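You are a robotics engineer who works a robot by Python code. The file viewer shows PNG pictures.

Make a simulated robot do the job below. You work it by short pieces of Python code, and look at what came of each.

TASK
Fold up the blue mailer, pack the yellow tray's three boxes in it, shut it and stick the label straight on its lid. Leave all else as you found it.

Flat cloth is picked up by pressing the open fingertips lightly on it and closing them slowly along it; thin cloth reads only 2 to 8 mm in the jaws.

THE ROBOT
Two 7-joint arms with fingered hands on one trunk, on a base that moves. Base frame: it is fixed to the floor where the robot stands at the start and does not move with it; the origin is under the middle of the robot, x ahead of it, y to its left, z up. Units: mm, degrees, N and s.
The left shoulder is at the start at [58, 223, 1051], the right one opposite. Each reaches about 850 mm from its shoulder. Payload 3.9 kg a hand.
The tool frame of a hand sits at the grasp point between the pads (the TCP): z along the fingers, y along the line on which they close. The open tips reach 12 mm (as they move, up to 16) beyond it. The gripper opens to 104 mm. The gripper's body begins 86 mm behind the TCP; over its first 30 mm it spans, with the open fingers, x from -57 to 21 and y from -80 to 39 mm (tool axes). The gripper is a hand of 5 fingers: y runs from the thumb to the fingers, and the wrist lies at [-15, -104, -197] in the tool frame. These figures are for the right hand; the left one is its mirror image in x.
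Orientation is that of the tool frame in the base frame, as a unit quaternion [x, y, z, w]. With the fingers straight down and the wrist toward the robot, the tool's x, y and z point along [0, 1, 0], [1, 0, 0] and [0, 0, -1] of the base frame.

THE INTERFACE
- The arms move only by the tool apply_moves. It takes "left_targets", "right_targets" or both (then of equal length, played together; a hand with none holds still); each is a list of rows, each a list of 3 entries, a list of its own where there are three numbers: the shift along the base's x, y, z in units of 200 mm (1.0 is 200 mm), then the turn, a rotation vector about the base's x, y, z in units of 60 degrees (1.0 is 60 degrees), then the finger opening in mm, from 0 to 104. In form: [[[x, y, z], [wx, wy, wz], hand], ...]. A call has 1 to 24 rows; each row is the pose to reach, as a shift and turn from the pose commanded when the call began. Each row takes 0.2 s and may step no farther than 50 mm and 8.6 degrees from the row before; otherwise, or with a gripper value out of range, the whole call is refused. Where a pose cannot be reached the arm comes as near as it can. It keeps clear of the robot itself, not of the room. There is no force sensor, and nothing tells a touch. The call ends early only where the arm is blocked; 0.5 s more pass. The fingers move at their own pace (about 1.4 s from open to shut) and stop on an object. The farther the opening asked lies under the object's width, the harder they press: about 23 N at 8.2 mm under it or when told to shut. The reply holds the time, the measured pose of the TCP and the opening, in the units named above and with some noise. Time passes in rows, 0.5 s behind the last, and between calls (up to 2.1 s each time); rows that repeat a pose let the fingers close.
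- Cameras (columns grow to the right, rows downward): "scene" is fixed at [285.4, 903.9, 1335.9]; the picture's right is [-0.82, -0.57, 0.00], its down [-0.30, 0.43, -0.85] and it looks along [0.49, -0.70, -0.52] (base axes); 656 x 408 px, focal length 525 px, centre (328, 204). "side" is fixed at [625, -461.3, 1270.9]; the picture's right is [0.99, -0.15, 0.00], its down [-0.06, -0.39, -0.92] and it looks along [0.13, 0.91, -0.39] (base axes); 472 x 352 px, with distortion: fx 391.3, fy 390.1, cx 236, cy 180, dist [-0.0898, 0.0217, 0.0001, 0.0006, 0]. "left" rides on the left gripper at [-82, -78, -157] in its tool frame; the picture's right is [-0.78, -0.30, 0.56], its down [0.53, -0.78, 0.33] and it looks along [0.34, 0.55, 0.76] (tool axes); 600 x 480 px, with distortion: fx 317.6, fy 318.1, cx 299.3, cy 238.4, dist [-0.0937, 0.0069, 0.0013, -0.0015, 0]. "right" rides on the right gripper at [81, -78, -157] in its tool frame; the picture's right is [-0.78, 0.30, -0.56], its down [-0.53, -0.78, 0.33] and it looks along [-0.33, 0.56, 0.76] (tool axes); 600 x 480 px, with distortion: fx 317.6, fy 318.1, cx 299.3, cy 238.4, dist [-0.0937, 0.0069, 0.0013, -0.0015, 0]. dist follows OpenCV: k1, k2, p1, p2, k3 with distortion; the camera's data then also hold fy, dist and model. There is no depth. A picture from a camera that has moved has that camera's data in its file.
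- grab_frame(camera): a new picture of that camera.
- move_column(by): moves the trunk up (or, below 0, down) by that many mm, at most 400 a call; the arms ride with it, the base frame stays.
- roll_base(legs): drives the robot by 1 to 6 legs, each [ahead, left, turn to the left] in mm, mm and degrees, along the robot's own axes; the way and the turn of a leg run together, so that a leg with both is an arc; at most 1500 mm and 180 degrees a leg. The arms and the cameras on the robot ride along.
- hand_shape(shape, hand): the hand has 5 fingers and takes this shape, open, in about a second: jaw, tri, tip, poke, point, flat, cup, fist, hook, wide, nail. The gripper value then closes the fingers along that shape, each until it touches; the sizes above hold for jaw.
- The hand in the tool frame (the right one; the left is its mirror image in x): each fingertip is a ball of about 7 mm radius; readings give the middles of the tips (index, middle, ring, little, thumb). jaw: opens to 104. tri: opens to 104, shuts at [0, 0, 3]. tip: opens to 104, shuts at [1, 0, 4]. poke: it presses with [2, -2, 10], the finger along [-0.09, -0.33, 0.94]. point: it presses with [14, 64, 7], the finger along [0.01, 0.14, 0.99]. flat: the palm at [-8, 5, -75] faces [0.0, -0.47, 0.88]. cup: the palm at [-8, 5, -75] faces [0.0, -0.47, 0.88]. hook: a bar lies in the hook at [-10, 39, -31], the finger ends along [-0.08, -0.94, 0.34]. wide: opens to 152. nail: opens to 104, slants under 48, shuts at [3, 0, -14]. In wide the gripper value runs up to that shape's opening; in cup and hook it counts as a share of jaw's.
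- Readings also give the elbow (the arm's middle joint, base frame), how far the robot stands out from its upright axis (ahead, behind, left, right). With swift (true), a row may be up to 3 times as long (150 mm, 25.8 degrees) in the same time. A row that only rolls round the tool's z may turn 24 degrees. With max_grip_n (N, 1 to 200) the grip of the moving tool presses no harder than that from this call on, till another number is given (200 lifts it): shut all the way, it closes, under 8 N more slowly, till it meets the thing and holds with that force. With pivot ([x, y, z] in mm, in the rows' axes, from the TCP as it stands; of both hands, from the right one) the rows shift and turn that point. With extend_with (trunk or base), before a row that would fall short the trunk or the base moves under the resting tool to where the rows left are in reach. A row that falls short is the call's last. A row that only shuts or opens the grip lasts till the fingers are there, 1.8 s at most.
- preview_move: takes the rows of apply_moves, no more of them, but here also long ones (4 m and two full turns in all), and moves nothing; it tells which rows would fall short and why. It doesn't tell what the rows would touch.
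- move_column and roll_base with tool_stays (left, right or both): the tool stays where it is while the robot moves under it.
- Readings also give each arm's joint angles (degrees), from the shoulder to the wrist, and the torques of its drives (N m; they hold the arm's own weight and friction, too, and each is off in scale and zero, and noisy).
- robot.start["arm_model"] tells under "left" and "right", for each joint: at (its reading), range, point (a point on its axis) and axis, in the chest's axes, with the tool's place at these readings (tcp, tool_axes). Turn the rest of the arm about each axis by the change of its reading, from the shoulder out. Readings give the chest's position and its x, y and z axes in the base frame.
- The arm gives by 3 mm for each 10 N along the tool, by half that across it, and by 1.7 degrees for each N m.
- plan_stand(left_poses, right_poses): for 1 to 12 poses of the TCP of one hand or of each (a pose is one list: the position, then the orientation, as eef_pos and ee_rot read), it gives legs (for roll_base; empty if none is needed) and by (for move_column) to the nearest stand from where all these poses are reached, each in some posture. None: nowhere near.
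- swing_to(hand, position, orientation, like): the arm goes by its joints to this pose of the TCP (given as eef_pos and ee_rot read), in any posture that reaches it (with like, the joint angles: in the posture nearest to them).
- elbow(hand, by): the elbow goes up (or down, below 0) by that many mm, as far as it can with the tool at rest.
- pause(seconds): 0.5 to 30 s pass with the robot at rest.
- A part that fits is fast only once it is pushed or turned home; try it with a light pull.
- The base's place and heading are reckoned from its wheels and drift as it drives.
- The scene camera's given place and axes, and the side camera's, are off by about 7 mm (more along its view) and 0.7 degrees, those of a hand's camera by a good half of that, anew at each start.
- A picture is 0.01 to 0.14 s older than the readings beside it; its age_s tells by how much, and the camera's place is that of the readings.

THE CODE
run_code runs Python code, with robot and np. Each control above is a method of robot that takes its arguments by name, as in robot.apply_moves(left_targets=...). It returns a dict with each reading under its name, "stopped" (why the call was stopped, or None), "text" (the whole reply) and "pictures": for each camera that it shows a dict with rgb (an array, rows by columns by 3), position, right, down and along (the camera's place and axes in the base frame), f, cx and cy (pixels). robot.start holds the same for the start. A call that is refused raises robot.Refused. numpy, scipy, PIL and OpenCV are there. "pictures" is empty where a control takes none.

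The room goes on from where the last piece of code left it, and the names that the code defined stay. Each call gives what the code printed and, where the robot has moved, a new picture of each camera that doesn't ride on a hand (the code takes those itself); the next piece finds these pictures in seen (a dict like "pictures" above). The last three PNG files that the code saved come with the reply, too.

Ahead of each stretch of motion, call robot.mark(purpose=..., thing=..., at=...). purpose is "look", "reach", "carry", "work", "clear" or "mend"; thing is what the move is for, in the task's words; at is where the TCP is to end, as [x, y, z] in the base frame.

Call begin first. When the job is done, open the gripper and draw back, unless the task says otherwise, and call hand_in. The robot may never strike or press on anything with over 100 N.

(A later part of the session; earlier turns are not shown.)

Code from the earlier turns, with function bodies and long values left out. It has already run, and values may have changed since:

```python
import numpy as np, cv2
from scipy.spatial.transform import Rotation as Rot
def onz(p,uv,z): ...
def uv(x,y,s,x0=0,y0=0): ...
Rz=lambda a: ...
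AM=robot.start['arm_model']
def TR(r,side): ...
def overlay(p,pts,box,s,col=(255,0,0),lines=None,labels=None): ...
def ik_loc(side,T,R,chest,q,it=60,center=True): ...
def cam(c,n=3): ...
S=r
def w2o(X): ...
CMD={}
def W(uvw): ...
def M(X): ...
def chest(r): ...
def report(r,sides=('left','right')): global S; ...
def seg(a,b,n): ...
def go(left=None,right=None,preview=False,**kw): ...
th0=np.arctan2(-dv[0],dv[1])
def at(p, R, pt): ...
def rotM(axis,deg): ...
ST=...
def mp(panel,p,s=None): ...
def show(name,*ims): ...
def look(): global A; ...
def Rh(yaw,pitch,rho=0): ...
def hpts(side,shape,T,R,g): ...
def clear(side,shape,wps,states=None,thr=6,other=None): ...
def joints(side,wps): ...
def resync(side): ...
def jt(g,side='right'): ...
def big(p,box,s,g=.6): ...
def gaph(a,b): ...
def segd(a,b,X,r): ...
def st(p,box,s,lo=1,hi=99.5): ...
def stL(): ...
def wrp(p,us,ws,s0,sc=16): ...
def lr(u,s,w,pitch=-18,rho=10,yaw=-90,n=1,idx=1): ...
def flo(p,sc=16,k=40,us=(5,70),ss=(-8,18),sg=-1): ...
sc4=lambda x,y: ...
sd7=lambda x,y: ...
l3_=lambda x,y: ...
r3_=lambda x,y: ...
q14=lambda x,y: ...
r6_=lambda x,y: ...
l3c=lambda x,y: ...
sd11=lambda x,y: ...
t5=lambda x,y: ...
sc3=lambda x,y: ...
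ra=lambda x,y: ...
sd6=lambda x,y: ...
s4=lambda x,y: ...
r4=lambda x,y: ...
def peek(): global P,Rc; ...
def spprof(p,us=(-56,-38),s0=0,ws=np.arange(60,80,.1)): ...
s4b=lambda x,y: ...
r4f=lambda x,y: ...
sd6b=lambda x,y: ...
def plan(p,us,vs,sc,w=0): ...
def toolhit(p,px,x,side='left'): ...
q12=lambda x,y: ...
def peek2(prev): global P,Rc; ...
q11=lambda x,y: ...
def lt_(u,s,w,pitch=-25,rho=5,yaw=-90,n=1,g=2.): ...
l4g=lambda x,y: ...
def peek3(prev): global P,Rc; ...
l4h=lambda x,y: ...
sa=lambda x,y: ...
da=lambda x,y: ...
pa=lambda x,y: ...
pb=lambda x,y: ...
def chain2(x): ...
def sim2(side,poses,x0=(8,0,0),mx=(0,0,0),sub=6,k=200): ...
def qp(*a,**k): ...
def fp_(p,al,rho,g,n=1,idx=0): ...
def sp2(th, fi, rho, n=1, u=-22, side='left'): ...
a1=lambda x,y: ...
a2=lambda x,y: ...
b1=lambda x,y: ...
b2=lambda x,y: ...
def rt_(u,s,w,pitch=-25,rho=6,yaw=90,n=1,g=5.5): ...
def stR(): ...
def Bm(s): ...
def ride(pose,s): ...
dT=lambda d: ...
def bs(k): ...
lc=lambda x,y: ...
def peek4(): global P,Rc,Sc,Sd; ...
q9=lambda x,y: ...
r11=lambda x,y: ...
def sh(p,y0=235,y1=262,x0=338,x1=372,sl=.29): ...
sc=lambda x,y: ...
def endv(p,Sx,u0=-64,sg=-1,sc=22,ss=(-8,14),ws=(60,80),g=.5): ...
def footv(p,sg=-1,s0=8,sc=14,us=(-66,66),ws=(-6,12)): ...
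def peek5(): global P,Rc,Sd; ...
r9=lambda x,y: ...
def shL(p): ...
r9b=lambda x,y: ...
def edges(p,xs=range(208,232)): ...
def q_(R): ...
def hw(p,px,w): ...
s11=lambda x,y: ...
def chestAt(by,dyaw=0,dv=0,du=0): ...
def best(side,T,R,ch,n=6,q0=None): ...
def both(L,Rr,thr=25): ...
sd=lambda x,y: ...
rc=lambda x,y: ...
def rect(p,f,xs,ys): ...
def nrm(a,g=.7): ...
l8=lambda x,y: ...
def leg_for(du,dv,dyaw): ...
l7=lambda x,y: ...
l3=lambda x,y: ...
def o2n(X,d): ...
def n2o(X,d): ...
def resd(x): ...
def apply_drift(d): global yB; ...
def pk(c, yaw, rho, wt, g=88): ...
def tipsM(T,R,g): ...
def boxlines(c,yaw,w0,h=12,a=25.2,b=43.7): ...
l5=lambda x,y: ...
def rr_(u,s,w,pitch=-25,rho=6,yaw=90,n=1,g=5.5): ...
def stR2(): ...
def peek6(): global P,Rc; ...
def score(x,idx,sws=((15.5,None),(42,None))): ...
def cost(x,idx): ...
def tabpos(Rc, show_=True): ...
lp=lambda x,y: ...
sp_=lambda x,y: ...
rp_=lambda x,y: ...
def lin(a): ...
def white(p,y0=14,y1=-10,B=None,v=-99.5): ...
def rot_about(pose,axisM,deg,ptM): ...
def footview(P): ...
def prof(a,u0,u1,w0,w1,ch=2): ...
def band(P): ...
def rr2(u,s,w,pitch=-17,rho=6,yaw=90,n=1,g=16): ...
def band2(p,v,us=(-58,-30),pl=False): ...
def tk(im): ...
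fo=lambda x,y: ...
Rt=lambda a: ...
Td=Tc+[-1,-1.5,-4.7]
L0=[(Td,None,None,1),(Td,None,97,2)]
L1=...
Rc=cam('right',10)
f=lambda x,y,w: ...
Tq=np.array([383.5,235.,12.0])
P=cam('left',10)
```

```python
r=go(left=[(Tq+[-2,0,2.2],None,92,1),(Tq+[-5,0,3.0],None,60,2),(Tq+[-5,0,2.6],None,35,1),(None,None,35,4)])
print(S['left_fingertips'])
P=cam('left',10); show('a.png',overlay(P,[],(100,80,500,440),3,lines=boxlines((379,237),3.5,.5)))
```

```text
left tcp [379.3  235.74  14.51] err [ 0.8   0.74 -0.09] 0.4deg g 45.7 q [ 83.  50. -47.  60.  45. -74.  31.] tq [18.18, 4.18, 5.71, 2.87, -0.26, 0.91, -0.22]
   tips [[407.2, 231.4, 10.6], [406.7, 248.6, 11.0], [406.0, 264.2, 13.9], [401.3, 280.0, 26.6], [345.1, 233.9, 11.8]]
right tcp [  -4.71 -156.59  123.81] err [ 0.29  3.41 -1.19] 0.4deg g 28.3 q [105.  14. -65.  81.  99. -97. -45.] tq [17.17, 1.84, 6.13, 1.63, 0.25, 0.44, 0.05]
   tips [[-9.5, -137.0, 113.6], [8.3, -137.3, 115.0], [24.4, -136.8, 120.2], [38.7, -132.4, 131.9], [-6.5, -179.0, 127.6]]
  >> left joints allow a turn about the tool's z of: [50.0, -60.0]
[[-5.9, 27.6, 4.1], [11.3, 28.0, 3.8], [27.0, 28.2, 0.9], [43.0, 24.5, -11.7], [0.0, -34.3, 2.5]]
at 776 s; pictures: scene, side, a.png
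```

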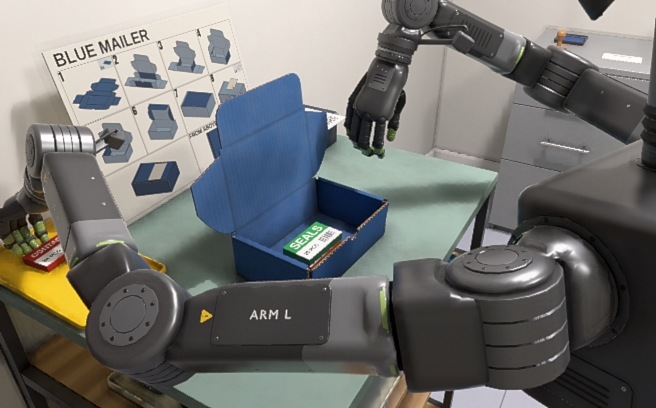

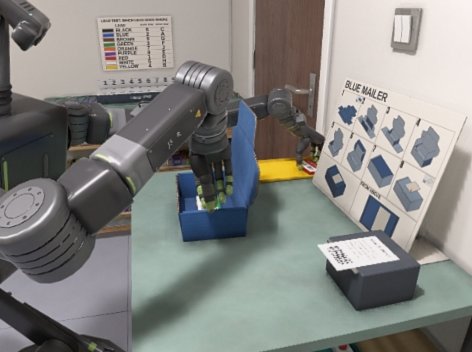

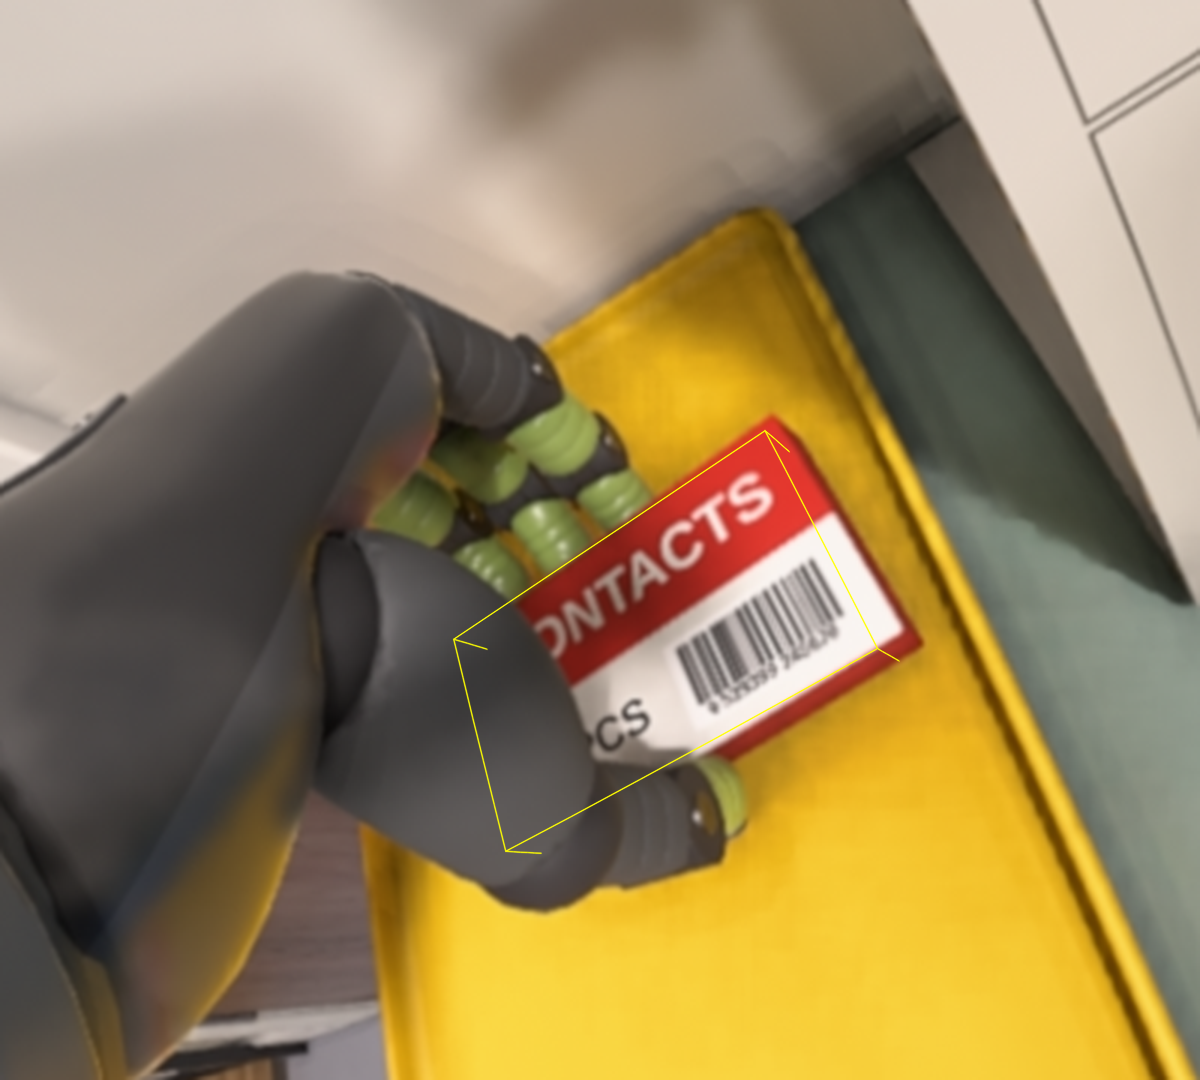

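```python
Tc=M(CMD['left'][0]); Rq=CMD['left'][1]; Ru=lambda a:Rz(np.radians(a))@Rq
Tp=np.array([27.,37.,39.])
robot.mark(purpose='carry',thing='red box',at=W(Tp).tolist())
r=go(left=[(Tc+[-2,1,8],None,None,1),(Tc+[-14,4,22],None,None,1)])
print(S['left_fingertips'])
P=cam('left',6); Tn=M(TR(S,'left')[0]); show('a.png',overlay(P,[],(100,80,500,440),2,lines=boxlines(Tn[:2]+[-1.5,-3.5],4.5,Tn[2]-14)))
L=[((260,262,62),Ru(-4),None),((130,262,90),Ru(-10),None),((16,232,106),Ru(-14),None),((8,130,108),Ru(-11),None),((20,44,100),Ru(-9),None),(Tp+[0,0,22],Ru(-9),None),(Tp+[0,0,4],Ru(-9),None,1)]
Lg=[(w[0],w[1],48)+w[3:] for w in L]
clear('left','jaw',Lg,None,16); joints('left',L); both(Lg,[(None,None,None,1)])
```

```text
left tcp [364.33 240.33  36.91] err [-0.17  1.33  0.31] 0.2deg g 45.7 q [ 84.  54. -48.  65.  47. -77.  32.] tq [18.18, 3.34, 6.09, 2.52, -0.19, 0.94, -0.22]
   tips [[392.3, 236.1, 33.0], [391.6, 253.3, 33.4], [390.9, 269.0, 36.3], [386.1, 284.7, 48.9], [330.1, 238.3, 34.2]]
right tcp [  -4.81 -156.58  123.81] err [ 0.19  3.42 -1.19] 0.4deg g 28.3 q [104.  14. -66.  81.  99. -97. -45.] tq [16.76, 1.05, 5.91, 1.49, 0.25, 0.46, 0.11]
   tips [[-9.6, -137.0, 113.6], [8.2, -137.3, 115.0], [24.3, -136.8, 120.2], [38.6, -132.4, 131.9], [-6.6, -179.0, 127.6]]
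  >> left joints allow a turn about the tool's z of: [60.0, -70.0]
[[-5.9, 27.6, 4.1], [11.3, 28.0, 3.8], [27.0, 28.2, 0.9], [43.0, 24.5, -11.7], [0.0, -34.3, 2.5]]
0 wp 0 {}
1 wp 0 {}
2 wp 0 {}
3 wp 0 {}
4 wp 1 {}
5 wp 1 {}
6 wp 1 {}
7 wp 1 {}
8 wp 2 {}
9 wp 2 {}
10 wp 2 {}
11 wp 2 {}
12 wp 3 {}
13 wp 3 {}
14 wp 3 {}
15 wp 4 {}
16 wp 4 {}
17 wp 4 {}
18 wp 5 {}
19 wp 5 {'lid': (12.2, 'm1')}
20 wp 6 {'lid': (10.6, 'm1'), 'back': (12.3, 'm1')}
0 [90, 61, -62, 73, 56, -75, 38] 0.0 [-18. 410. 168.]
1 [93, 67, -68, 81, 60, -75, 41] 0.0 [-34. 435. 179.]
2 [94, 71, -69, 88, 61, -76, 43] 0.0 [-50. 455. 184.]
3 [94, 75, -68, 94, 63, -77, 45] 0.0 [-66. 472. 188.]
4 [93, 80, -67, 102, 64, -78, 46] 0.0 [-84. 489. 191.]
5 [91, 84, -64, 109, 66, -80, 48] 0.0 [-102.  503.  194.]
6 [88, 88, -59, 116, 69, -81, 49] 0.0 [-121.  516.  198.]
7 [82, 92, -51, 122, 72, -81, 51] 0.0 [-141.  527.  205.]
8 [72, 95, -41, 128, 74, -81, 54] 0.0 [-154.  534.  216.]
9 [53, 103, -24, 133, 78, -75, 58] 0.0 [-178.  538.  257.]
10 [48, 112, -20, 138, 82, -68, 62] 0.0 [-205.  536.  300.]
11 [52, 113, -20, 143, 85, -69, 64] 0.0 [-217.  539.  303.]
12 [31, 114, 1, 144, 84, -70, 74] 0.0 [-183.  517.  326.]
13 [12, 116, 21, 143, 84, -72, 83] 0.0 [-148.  489.  346.]
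14 [-3, 121, 36, 142, 84, -74, 92] 0.0 [-117.  455.  364.]
15 [-13, 126, 44, 139, 83, -75, 97] 0.0 [-92. 423. 374.]
16 [-20, 131, 50, 136, 82, -76, 101] 0.0 [-72. 391. 380.]
17 [-26, 136, 55, 133, 82, -78, 104] 0.0 [-55. 358. 381.]
18 [-29, 137, 55, 133, 78, -77, 106] 0.0 [-45. 351. 373.]
19 [-33, 137, 54, 133, 74, -76, 109] 0.0 [-35. 343. 364.]
20 [-36, 138, 53, 134, 71, -76, 111] 0.0 [-28. 338. 356.]
[(320, 'cam', 'l1'), (310, 'cam', 'l1'), (303, 'cam', 'l1'), (298, 'cam', 'l1'), (289, 'cam', 'r1'), (281, 'cam', 'palm'), (277, 'cam', 'palm'), (275, 'cam', 'palm'), (269, 'cam', 'palm'), (263, 'cam', 'palm'), (261, 'cam', 'palm'), (261, 'cam', 'palm'), (229, 'cam', 'palm'), (197, 'cam', 'palm'), (166, 'cam', 'palm'), (139, 'cam', 'palm'), (112, 'cam', 'palm'), (86, 'cam', 'palm'), (72, 'cam', 'palm'), (60, 'cam', 'palm'), (55, 'cam', 'palm')]
at 776 s; pictures: scene, side, a.png
```

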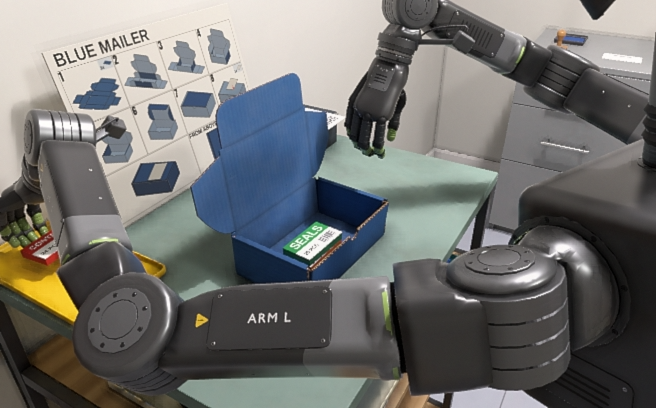

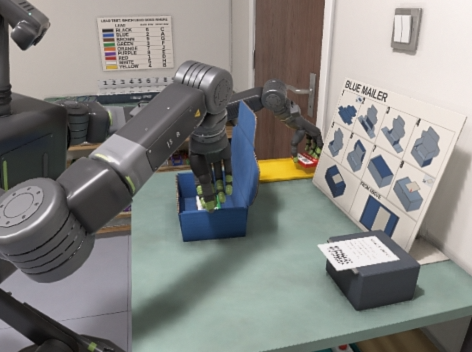

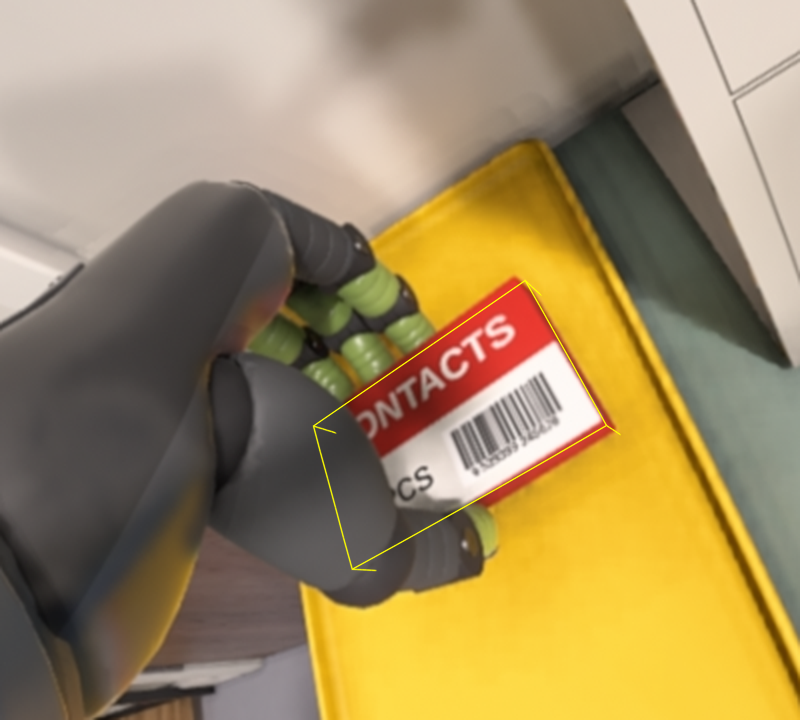

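```python
L=[((260,266,62),Ru(-14),None),((135,272,90),Ru(-32),None),((24,236,106),Ru(-46),None),((14,130,108),Ru(-30),None),((19,46,100),Ru(-10),None),(Tp+[-1,0,22],Ru(-9.5),None),(Tp+[0,0,4],Ru(-9.5),None,1)]
Lg=[(w[0],w[1],48)+w[3:] for w in L]
clear('left','jaw',Lg,None,16); joints('left',L); go(left=L,preview=True); print([m for m in AM['left']['range']])
```

```text
0 wp 0 {}
1 wp 0 {}
2 wp 0 {}
3 wp 0 {}
4 wp 1 {}
5 wp 1 {}
6 wp 1 {}
7 wp 1 {}
8 wp 2 {}
9 wp 2 {}
10 wp 2 {}
11 wp 2 {}
12 wp 3 {}
13 wp 3 {}
14 wp 3 {}
15 wp 3 {}
16 wp 4 {}
17 wp 4 {}
18 wp 4 {}
19 wp 5 {}
20 wp 5 {'lid': (13.1, 'm1')}
21 wp 6 {'lid': (10.5, 'm1'), 'back': (12.2, 'm1')}
0 [89, 61, -61, 72, 57, -74, 35] 0.0 [-19. 412. 166.]
1 [92, 67, -65, 80, 62, -73, 35] 0.0 [-37. 438. 177.]
2 [91, 72, -66, 87, 66, -72, 34] 0.0 [-55. 460. 181.]
3 [90, 77, -64, 93, 69, -72, 32] 0.0 [-74. 479. 185.]
4 [88, 82, -61, 99, 72, -72, 29] 0.0 [-94. 497. 189.]
5 [85, 87, -57, 105, 77, -71, 27] 0.0 [-116.  513.  194.]
6 [80, 92, -52, 111, 82, -70, 24] 0.0 [-139.  527.  204.]
7 [75, 97, -48, 115, 88, -67, 20] 0.0 [-165.  538.  219.]
8 [72, 101, -44, 120, 91, -65, 19] 0.0 [-182.  544.  233.]
9 [72, 104, -44, 125, 95, -63, 18] 0.0 [-198.  548.  242.]
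10 [75, 107, -45, 129, 98, -63, 16] 0.0 [-212.  552.  244.]
11 [80, 108, -47, 133, 101, -64, 15] 0.0 [-223.  555.  242.]
12 [71, 104, -37, 136, 95, -67, 28] 0.0 [-195.  547.  243.]
13 [60, 95, -22, 139, 88, -75, 41] 0.0 [-152.  532.  223.]
14 [89, 84, -48, 140, 82, -87, 51] 0.0 [-103.  504.  196.]
15 [110, 77, -70, 140, 79, -89, 62] 0.0 [-75. 480. 214.]
16 [120, 69, -82, 139, 76, -92, 76] 0.0 [-46. 446. 239.]
17 [125, 60, -90, 137, 75, -95, 88] 0.0 [-25. 408. 265.]
18 [129, 51, -96, 133, 75, -96, 99] 0.0 [-11. 367. 292.]
19 [126, 51, -97, 133, 72, -96, 101] 0.0 [ -5. 361. 282.]
20 [123, 50, -98, 133, 68, -95, 102] 0.0 [  0. 355. 270.]
21 [119, 50, -99, 134, 65, -95, 103] 0.0 [  4. 355. 258.]
22 rows: every row is in reach
left fingertips at the last pose, as now bent (base frame): [[718.0, 356.0, 862.0], [718.0, 373.0, 862.0], [718.0, 389.0, 866.0], [715.0, 405.0, 878.0], [656.0, 364.0, 863.0]]
[[-66.0, 170.0], [-23.0, 147.0], [-147.0, 147.0], [2.0, 144.0], [-164.0, 164.0], [-115.0, 115.0], [-172.0, 172.0]]
at 776 s; pictures: scene, side
```

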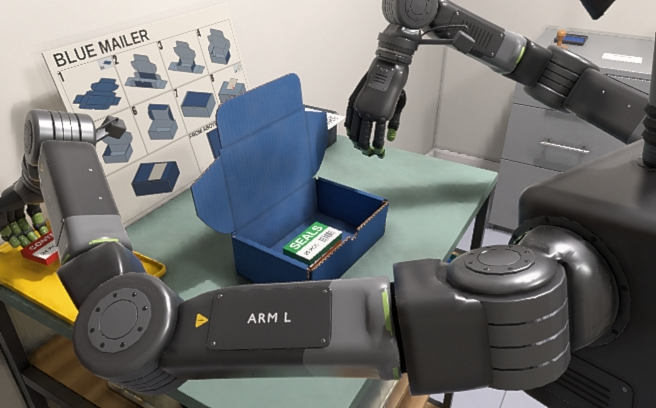

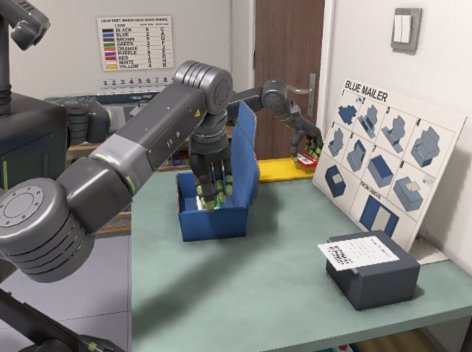

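```python
r=go(left=L)
print(S['left_fingertips'],M(np.array(S['left_elbow'])).round())
P=cam('left',10); Rc=cam('right',10)
show('a.png',big(P,(180,150,460,420),4,.8),big(Rc,(250,30,420,220),5,.8))
```

```text
left tcp [25.58 39.24 43.81] err [-1.42  2.24  0.81] 0.4deg g 44.9 q [ 103.   50.  -80.  134.   61. -105.   97.] tq [13.24, -0.01, 6.3, -0.6, -0.68, 0.2, -0.18]
   tips [[52.4, 30.4, 39.7], [54.6, 47.5, 40.1], [55.9, 63.3, 44.0], [54.5, 79.3, 55.7], [-8.5, 42.9, 41.3]]
right tcp [  -4.9  -156.47  124.11] err [ 0.1   3.53 -0.89] 0.4deg g 28.3 q [105.  14. -65.  81.  99. -97. -44.] tq [17.25, 1.64, 5.98, 2.54, 0.24, 0.46, 0.15]
   tips [[-9.7, -136.9, 113.9], [8.1, -137.2, 115.3], [24.2, -136.7, 120.4], [38.5, -132.3, 132.2], [-6.7, -178.9, 127.9]]
  >> left joints allow a turn about the tool's z of: [260.0, -80.0]
[[-5.9, 27.6, 4.1], [11.3, 28.0, 3.8], [27.2, 27.6, 0.0], [43.0, 24.5, -11.7], [0.0, -34.3, 2.5]] [ 12. 353. 201.]
at 781 s; pictures: scene, side, a.png
```

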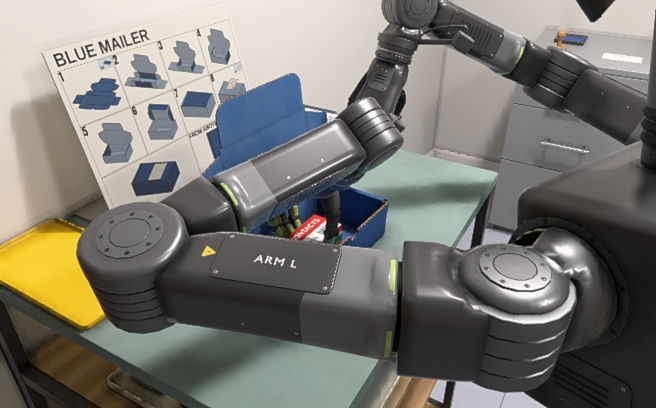

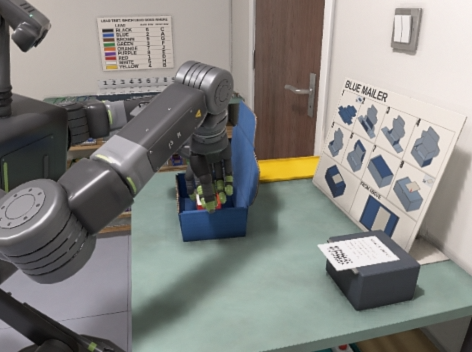

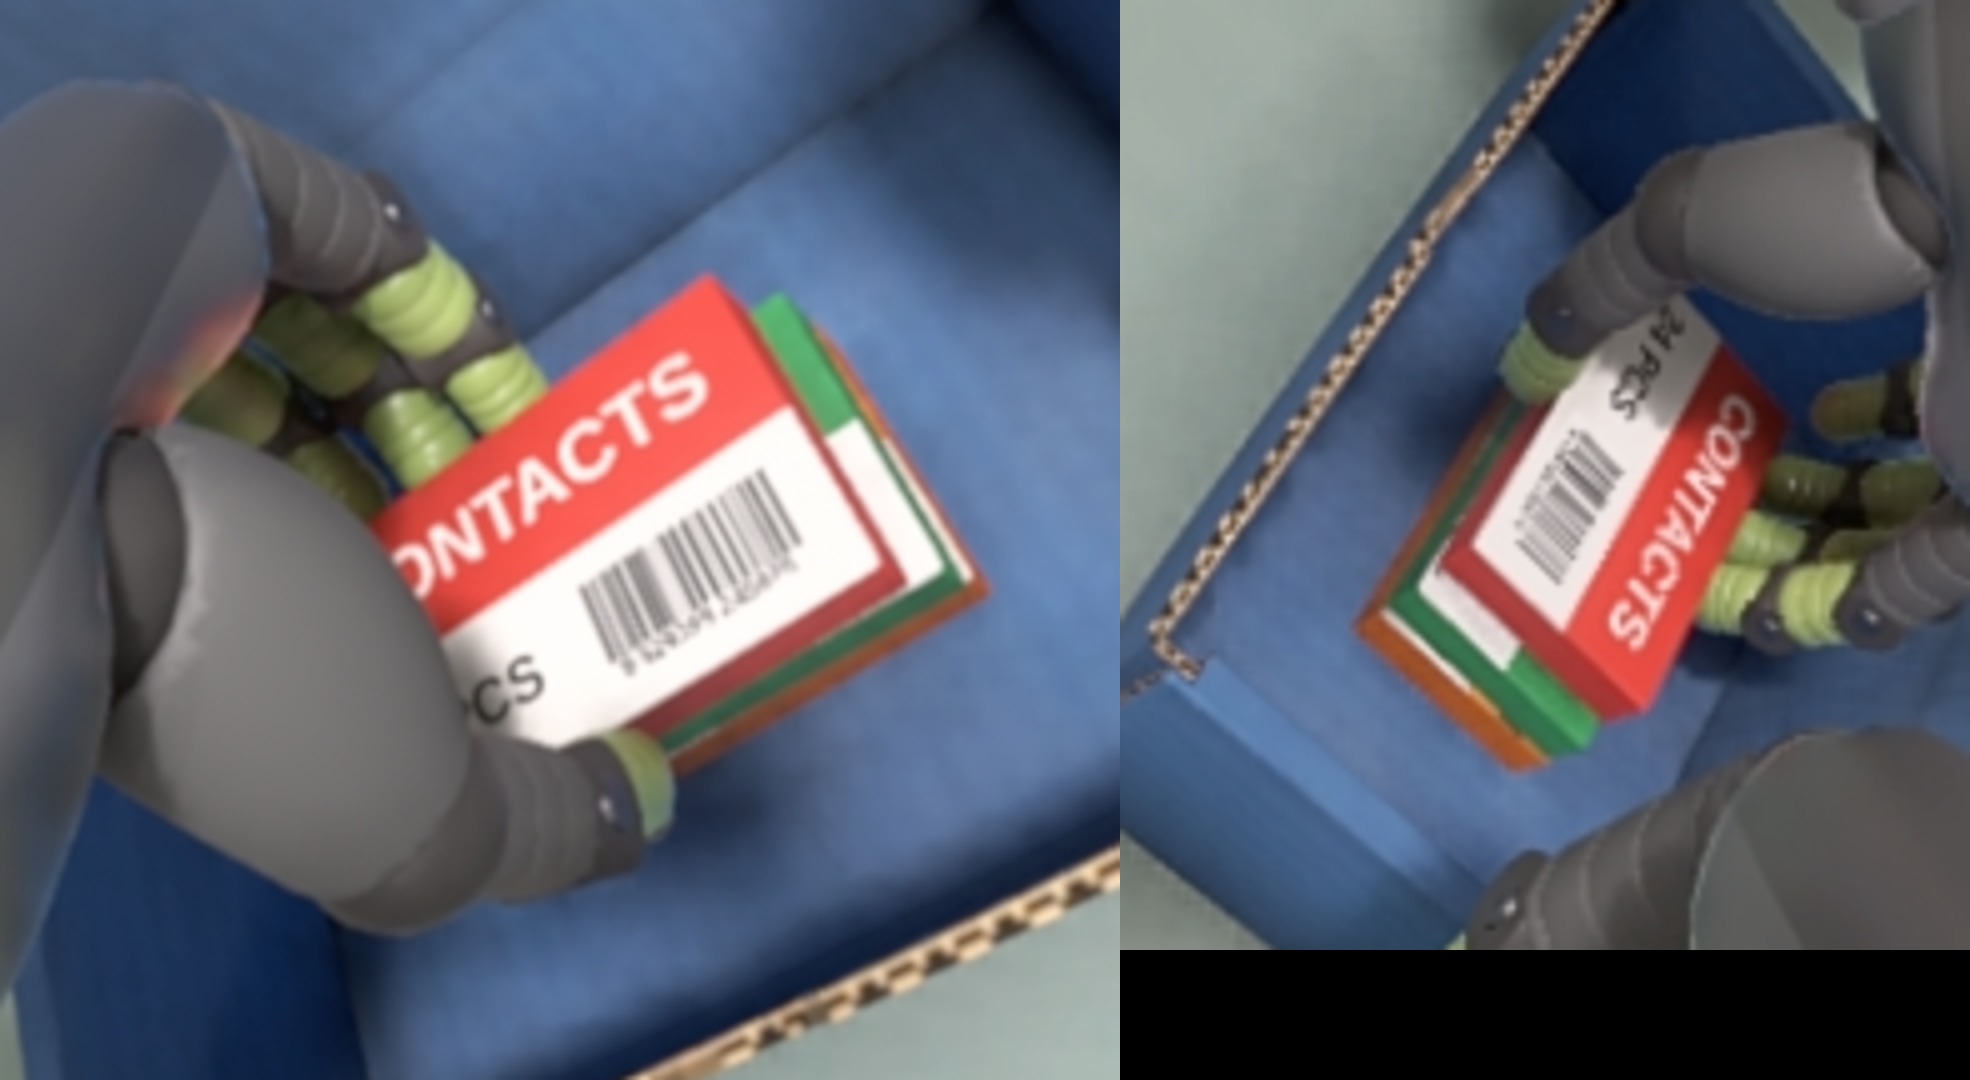

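```python
def Rf(side,psi,beta,kap=0):
    sg=1 if side=='left' else -1; p,b=np.radians([psi,beta]); e=np.array([0,sg,0.]); n=np.array([1.,0,0]); t=np.array([0,0,1.])
    z=-e*np.cos(p)*np.cos(b)+n*np.sin(p)*np.cos(b)-t*np.sin(b); y=n*np.cos(p)+e*np.sin(p)
    return Rz(th0)@Rz(np.radians(ST['yaw']))@rotM([0,1,0],-kap)@np.c_[np.cross(y,z),y,z]
def fl(side,a,d,phi,th,psi,beta,g,kap=0,push=None,n=1,back=None):
    sg=1 if side=='left' else -1; s=dict(ST,lid=th,dustL=phi,dustR=phi); 
    if back is not None: s['back']=back
    R=Rf(side,psi,beta,kap); k='dustL' if sg>0 else 'dustR'
    if push is None: T=at(mp(k,(135.5+a,sg*(97+d),-1),s),R,[0,0,3])
    else: T=at(mp(k,(135.5+a,sg*(97+d),-9.2-push),s),R,jt(g,side)[0])
    return T,R,g,n
def tk_(phi,th,dep,v,pitch,yaw=0,g=55,gap=0,n=1,rho=0):
    s=dict(ST,lid=th,tuck=phi); R=Rh(ST['yaw']+yaw,pitch,rho)
    return at(mp('tuck',(264+dep,v,-9.2-gap),s),R,jt(g)[4]),R,g,n
keys={'left':[fl('left',88,44,0,0,15,30,30),fl('left',88,44,50,0,45,30,0),fl('left',92,40,96,0,50,30,50,push=0),fl('left',92,40,96,53,50,30,50,kap=15,push=0)],
      'right':[fl('right',88,44,0,0,15,30,30),fl('right',88,44,50,0,45,30,0),fl('right',92,40,96,0,50,30,50,push=0),fl('right',92,40,96,53,50,30,50,kap=15,push=0),tk_(0,45,48,0,-20),tk_(50,55,48,0,-10),tk_(95,65,40,0,0),tk_(90,85,10,0,-30)]}
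bx=M(w2o(np.array([203.1,353.1,0]))) if False else None
cp,cR=chest(S); print(M(cp),[ (M(chestAt(b,-26.7,70,25)[0]).round()) for b in(-140,0,100)])
for by in (-40,0,50,100):
    ch=chestAt(by,-26.7,70,25); print('by',by+140)
    for s_ in keys:
        q0=None
        for T,R,g,n in keys[s_]:
            o=best(s_,T,R,ch,6,q0); q0=np.array(o[1],float); print('  ',s_,T.round(),o)
```

```text
[-429.31   58.75  201.41] [array([-430.,   61.,  205.]), array([-473.,   83.,  350.]), array([-504.,   98.,  455.])]
by 100
   left [121. 164. 156.] (np.float64(0.0), [80, 96, -89, 125, 28, -20, 132], [-192.0, 556.0, 311.0])
   left [ 85. 151. 159.] (np.float64(8.6), [9, 15, 12, 144, 1, -87, 86], [-248.0, 318.0, -7.0])
   left [ 51. 107. 159.] (np.float64(34.2), [11, 7, -5, 144, -22, -93, 89], [-261.0, 269.0, -15.0])
   left [-11. 112.  89.] (np.float64(4.7), [-25, 6, -13, 144, -53, -49, 118], [-441.0, 350.0, 13.0])
   right [  98. -122.  156.] (np.float64(0.0), [68, 24, -61, 87, 68, -38, 67], [-332.0, -371.0, 175.0])
   right [  64. -104.  159.] (np.float64(0.0), [47, 10, -46, 110, 8, -71, 103], [-343.0, -284.0, 74.0])
   right [ 38. -55. 159.] (np.float64(0.0), [42, 2, -49, 115, -6, -81, 106], [-340.0, -229.0, 50.0])
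   right [-24. -50.  89.] (np.float64(0.0), [11, 5, -46, 121, -32, -49, 105], [-492.0, -172.0, -20.0])
   right [ 30.  27. 199.] (np.float64(0.0), [110, -13, -88, 62, 90, -85, 53], [-215.0, -198.0, 386.0])
   right [-10.  31. 147.] (np.float64(0.0), [107, -4, -92, 88, 76, -79, 73], [-223.0, -245.0, 370.0])
   right [  1.  30. 102.] (np.float64(0.0), [97, -3, -93, 95, 55, -79, 81], [-221.0, -256.0, 317.0])
   right [-4. 30. 66.] (np.float64(0.0), [94, -12, -92, 65, 84, -84, 55], [-206.0, -204.0, 300.0])
by 140
   left [121. 164. 156.] (np.float64(0.0), [64, 91, -84, 121, 5, -18, 152], [-181.0, 550.0, 346.0])
   left [ 85. 151. 159.] (np.float64(0.0), [1, 56, -12, 140, -1, -77, 134], [-203.0, 496.0, 163.0])
   left [ 51. 107. 159.] (np.float64(0.0), [1, 8, -6, 143, -23, -81, 94], [-308.0, 294.0, 24.0])
   left [-11. 112.  89.] (np.float64(0.0), [-28, 3, -10, 136, -58, -41, 125], [-464.0, 342.0, 56.0])
   right [  98. -122.  156.] (np.float64(0.0), [62, 22, -62, 81, 71, -34, 58], [-344.0, -353.0, 200.0])
   right [  64. -104.  159.] (np.float64(0.0), [39, 9, -45, 105, 5, -63, 100], [-373.0, -264.0, 97.0])
   right [ 38. -55. 159.] (np.float64(0.0), [34, 2, -49, 111, -9, -73, 105], [-376.0, -215.0, 76.0])
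   right [-24. -50.  89.] (np.float64(0.0), [4, 3, -43, 113, -35, -38, 107], [-519.0, -152.0, 22.0])
   right [ 30.  27. 199.] (np.float64(0.0), [101, -13, -88, 61, 84, -83, 52], [-221.0, -193.0, 397.0])
   right [-10.  31. 147.] (np.float64(0.0), [97, -4, -93, 86, 69, -78, 72], [-230.0, -241.0, 372.0])
   right [  1.  30. 102.] (np.float64(0.0), [86, -3, -92, 92, 47, -78, 77], [-235.0, -250.0, 310.0])
   right [-4. 30. 66.] (np.float64(0.0), [85, -14, -91, 59, 78, -83, 51], [-219.0, -190.0, 307.0])
by 190
   left [121. 164. 156.] (np.float64(0.0), [-5, 76, -17, 113, 17, -18, 127], [-201.0, 547.0, 316.0])
   left [ 85. 151. 159.] (np.float64(0.0), [-8, 18, 5, 131, -7, -63, 97], [-325.0, 370.0, 93.0])
   left [ 51. 107. 159.] (np.float64(0.0), [-7, 8, -6, 134, -26, -69, 101], [-349.0, 316.0, 79.0])
   left [-11. 112.  89.] (np.float64(0.0), [-29, -1, -7, 124, -67, -32, 135], [-482.0, 326.0, 107.0])
   right [  98. -122.  156.] (np.float64(0.0), [55, 18, -60, 71, 78, -31, 44], [-355.0, -323.0, 232.0])
   right [  64. -104.  159.] (np.float64(0.0), [31, 8, -44, 97, 3, -53, 98], [-403.0, -240.0, 135.0])
   right [ 38. -55. 159.] (np.float64(0.0), [26, 2, -47, 103, -12, -62, 105], [-413.0, -198.0, 116.0])
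   right [-24. -50.  89.] (np.float64(0.0), [-2, 0, -37, 103, -39, -26, 109], [-540.0, -120.0, 76.0])
   right [ 30.  27. 199.] (np.float64(0.0), [90, -14, -87, 57, 76, -81, 50], [-232.0, -182.0, 407.0])
   right [-10.  31. 147.] (np.float64(0.0), [84, -5, -92, 82, 60, -77, 68], [-246.0, -232.0, 371.0])
   right [  1.  30. 102.] (np.float64(0.0), [71, -3, -89, 86, 37, -77, 71], [-262.0, -235.0, 303.0])
   right [-4. 30. 66.] (np.float64(0.0), [73, -16, -88, 50, 69, -80, 45], [-240.0, -163.0, 320.0])
by 240
   left [121. 164. 156.] (np.float64(0.0), [-4, 64, -20, 104, 25, -16, 108], [-223.0, 530.0, 308.0])
   left [ 85. 151. 159.] (np.float64(0.0), [-12, 13, 4, 122, -10, -52, 96], [-358.0, 359.0, 141.0])
   left [ 51. 107. 159.] (np.float64(0.0), [-12, 7, -6, 124, -29, -58, 106], [-378.0, 325.0, 134.0])
   left [-11. 112.  89.] (np.float64(0.0), [-29, 2, -8, 112, -80, -32, 152], [-472.0, 338.0, 153.0])
   right [  98. -122.  156.] (np.float64(0.0), [47, 11, -53, 58, 86, -31, 24], [-361.0, -280.0, 262.0])
   right [  64. -104.  159.] (np.float64(0.0), [25, 6, -42, 88, 1, -43, 95], [-425.0, -215.0, 180.0])
   right [ 38. -55. 159.] (np.float64(0.0), [19, 1, -46, 94, -15, -51, 106], [-440.0, -179.0, 163.0])
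   right [-24. -50.  89.] (np.float64(0.0), [-7, -7, -29, 90, -44, -12, 108], [-547.0, -78.0, 133.0])
   right [ 30.  27. 199.] (np.float64(0.0), [78, -16, -85, 51, 68, -79, 45], [-248.0, -162.0, 420.0])
   right [-10.  31. 147.] (np.float64(0.0), [70, -6, -89, 76, 51, -76, 63], [-269.0, -215.0, 372.0])
   right [  1.  30. 102.] (np.float64(0.0), [58, -4, -85, 78, 28, -72, 64], [-295.0, -212.0, 306.0])
   right [-4. 30. 66.] (np.float64(0.0), [63, -22, -84, 34, 62, -75, 36], [-263.0, -119.0, 345.0])
at 781 s; pictures: none, as the robot has not moved
```

```python
def flapseq(side,beta,ps=(15,42,48)):
    o=[fl(side,88,44,0,0,ps[0],beta,26)]
    for ph in (12,25,38,50): o.append(fl(side,88,44,ph,0,ps[0]+(ps[1]-ps[0])*ph/50,beta,0))
    for ph,g in ((62,22),(78,40),(96,46)): o.append(fl(side,90,42,ph,0,ps[1]+(ps[2]-ps[1])*(ph-50)/46,beta,g,push=0))
    for th in (18,36,53): o.append(fl(side,90,42,96,th,ps[2],beta,46,kap=th*.3,push=0))
    return o
def simq(side,seq,ch,start):
    q=np.array(S[side+'_joint angles'],float); prev=start; out=[]
    for T,R,g,*_ in seq:
        n=max(1,int(np.degrees(Rot.from_matrix(R@prev[1].T).magnitude())/8)+1,int(np.linalg.norm(W(T)-prev[0])/35)+1)
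        em=0
        for T_,R_,g_ in seg(prev,(W(T),R,g),n): q,e,el=ik_loc(side,T_,R_,ch,q,it=25); em=max(em,e)
        prev=(W(T),R,g); out.append((q.round().astype(int).tolist(),round(em),M(el).round().astype(int).tolist()))
    return out
for nm,ch in (('here+140',chestAt(0,-26.7,70,25)),('here+220',chestAt(80,-26.7,70,25)),('facing+140',chestAt(0,-6,40,0))):
  for beta in (45,):
    print(nm,beta)
    for s_ in('left','right'):
        o=simq(s_,flapseq(s_,beta),ch,(CMD[s_][0]+[0,0,140],CMD[s_][1],40))
        for i in(0,2,4,7,10): print('  ',s_,i,o[i])
for a,b in zip(flapseq('left',45),flapseq('right',45)):
    print(gaph(hpts('left','jaw',a[0],a[1],a[2]),hpts('right','jaw',b[0],b[1],b[2])),end=' ')
```

```text
here+140 45
   left 0 ([55, 89, -65, 123, 40, -36, 113], 0, [-169, 543, 341])
   left 2 ([46, 86, -56, 132, 26, -56, 133], 0, [-161, 537, 329])
   left 4 ([27, 69, -33, 138, 19, -86, 134], 0, [-142, 502, 243])
   left 7 ([15, 21, -13, 141, -13, -107, 95], 0, [-208, 326, 56])
   left 10 ([-20, 9, -15, 141, -46, -63, 105], 0, [-415, 352, 43])
   right 0 ([67, 19, -62, 82, 59, -49, 63], 0, [-322, -344, 220])
   right 2 ([62, 19, -60, 95, 36, -59, 88], 0, [-333, -341, 197])
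   right 4 ([56, 13, -57, 102, 18, -75, 102], 0, [-328, -309, 168])
   right 7 ([50, 5, -58, 108, 5, -88, 107], 0, [-323, -261, 137])
   right 10 ([16, 7, -52, 116, -28, -62, 101], 0, [-471, -199, 34])
here+220 45
   left 0 ([21, 76, -44, 112, 28, -32, 113], 0, [-177, 533, 359])
   left 2 ([-1, 59, -15, 121, 16, -57, 111], 0, [-216, 511, 263])
   left 4 ([-2, 30, -5, 126, -2, -77, 98], 0, [-268, 411, 154])
   left 7 ([-2, 8, -7, 130, -22, -82, 89], 0, [-322, 304, 113])
   left 10 ([-25, 6, -13, 123, -54, -49, 118], 0, [-445, 353, 129])
   right 0 ([54, 13, -60, 68, 61, -40, 49], 0, [-344, -300, 270])
   right 2 ([48, 15, -58, 82, 32, -48, 79], 0, [-367, -299, 242])
   right 4 ([41, 10, -53, 90, 10, -61, 95], 0, [-376, -264, 208])
   right 7 ([34, 4, -54, 97, -4, -72, 101], 0, [-385, -219, 179])
   right 10 ([6, 5, -47, 100, -34, -43, 106], 0, [-515, -165, 115])
facing+140 45
   left 0 ([62, 54, -60, 100, 57, -43, 79], 0, [-230, 496, 254])
   left 2 ([52, 51, -50, 111, 36, -59, 100], 0, [-239, 487, 219])
   left 4 ([44, 40, -41, 118, 18, -80, 108], 0, [-235, 442, 166])
   left 7 ([35, 22, -34, 123, 0, -96, 102], 0, [-248, 353, 99])
   left 10 ([-1, 12, -26, 129, -31, -61, 98], 0, [-431, 322, 27])
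   right 0 ([59, 40, -53, 98, 49, -52, 79], 0, [-287, -403, 214])
   right 2 ([52, 36, -48, 108, 29, -67, 98], 0, [-291, -385, 182])
   right 4 ([46, 26, -43, 114, 11, -85, 105], 0, [-284, -335, 141])
   right 7 ([36, 8, -37, 117, -10, -96, 97], 0, [-298, -233, 86])
   right 10 ([5, 7, -37, 123, -38, -65, 102], 0, [-456, -212, 23])
(np.float64(256.5), 't2', 't2') (np.float64(259.6), 't2', 't2') (np.float64(252.0), 't2', 't2') (np.float64(219.6), 'cam', 'cam') (np.float64(183.7), 'cam', 'cam') (np.float64(157.8), 'cam', 'cam') (np.float64(115.8), 'cam', 'cam') (np.float64(75.2), 'cam', 'cam') (np.float64(75.2), 'cam', 'cam') (np.float64(75.2), 'cam', 'cam') (np.float64(75.2), 'cam', 'cam')
at 781 s; pictures: none, as the robot has not moved
```

```python
Tc=M(CMD['left'][0]); Td=Tc+[1,-2.5,-5.6]
robot.mark(purpose='carry',thing='red box',at=W(Td).tolist())
r=go(left=[(Td,None,None,1),(Td,None,58,2)])
robot.mark(purpose='clear',thing='red box',at=W(Td+[0,0,200]).tolist())
r=robot.move_column(by=200,tool_stays='right'); report(r); resync('left'); resync('right')
print(M(CMD['left'][0]),M(CMD['right'][0]),M(chest(S)[0]))
look()
```

```text
left tcp [27.37 35.48 38.41] err [-0.63  0.98  1.01] 0.4deg g 57.7 q [ 102.   50.  -80.  134.   60. -105.   98.] tq [13.99, 0.58, 6.18, -0.85, -0.58, 0.05, -0.2]
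   tips [[62.6, 25.7, 34.5], [63.8, 42.3, 35.0], [65.5, 58.1, 38.9], [69.6, 73.2, 50.4], [-10.2, 39.9, 35.7]]
right tcp [  -4.81 -156.58  123.81] err [ 0.19  3.42 -1.19] 0.4deg g 28.3 q [105.  14. -65.  81.  99. -97. -44.] tq [17.26, 1.85, 6.18, 1.64, 0.28, 0.39, 0.09]
   tips [[-9.6, -137.0, 113.6], [8.2, -137.3, 115.0], [24.3, -136.8, 120.2], [38.6, -132.4, 131.9], [-6.6, -179.0, 127.6]]
  >> left joints allow a turn about the tool's z of: [260.0, -80.0]
left tcp [ 26.9   33.61 237.41] err [ -1.1   -0.89 200.01] 0.4deg g 57.9 q [  67.   41.  -57.  122.   43. -112.   79.] tq [15.87, 2.02, 6.18, 1.23, -0.52, 0.25, -0.14]
   tips [[62.2, 23.8, 233.8], [63.4, 40.3, 234.3], [66.6, 56.6, 237.6], [69.0, 72.5, 250.5], [-10.4, 39.3, 233.9]]
right tcp [  -5.69 -158.71  121.21] err [-0.69  1.29 -3.79] 0.4deg g 28.3 q [ 76.  13. -78.  69.  88. -78. -61.] tq [18.88, 0.01, 5.31, 3.42, 0.39, 0.39, 0.22]
   tips [[-10.5, -139.2, 111.0], [7.3, -139.5, 112.4], [23.4, -138.9, 117.6], [37.7, -134.6, 129.3], [-7.5, -181.1, 125.0]]
[ 28.03  34.82 237.1 ] [  -5.09 -157.63  123.27] [-483.16   85.13  408.61]
at 786 s; pictures: scene, side, a.png, b.png
```

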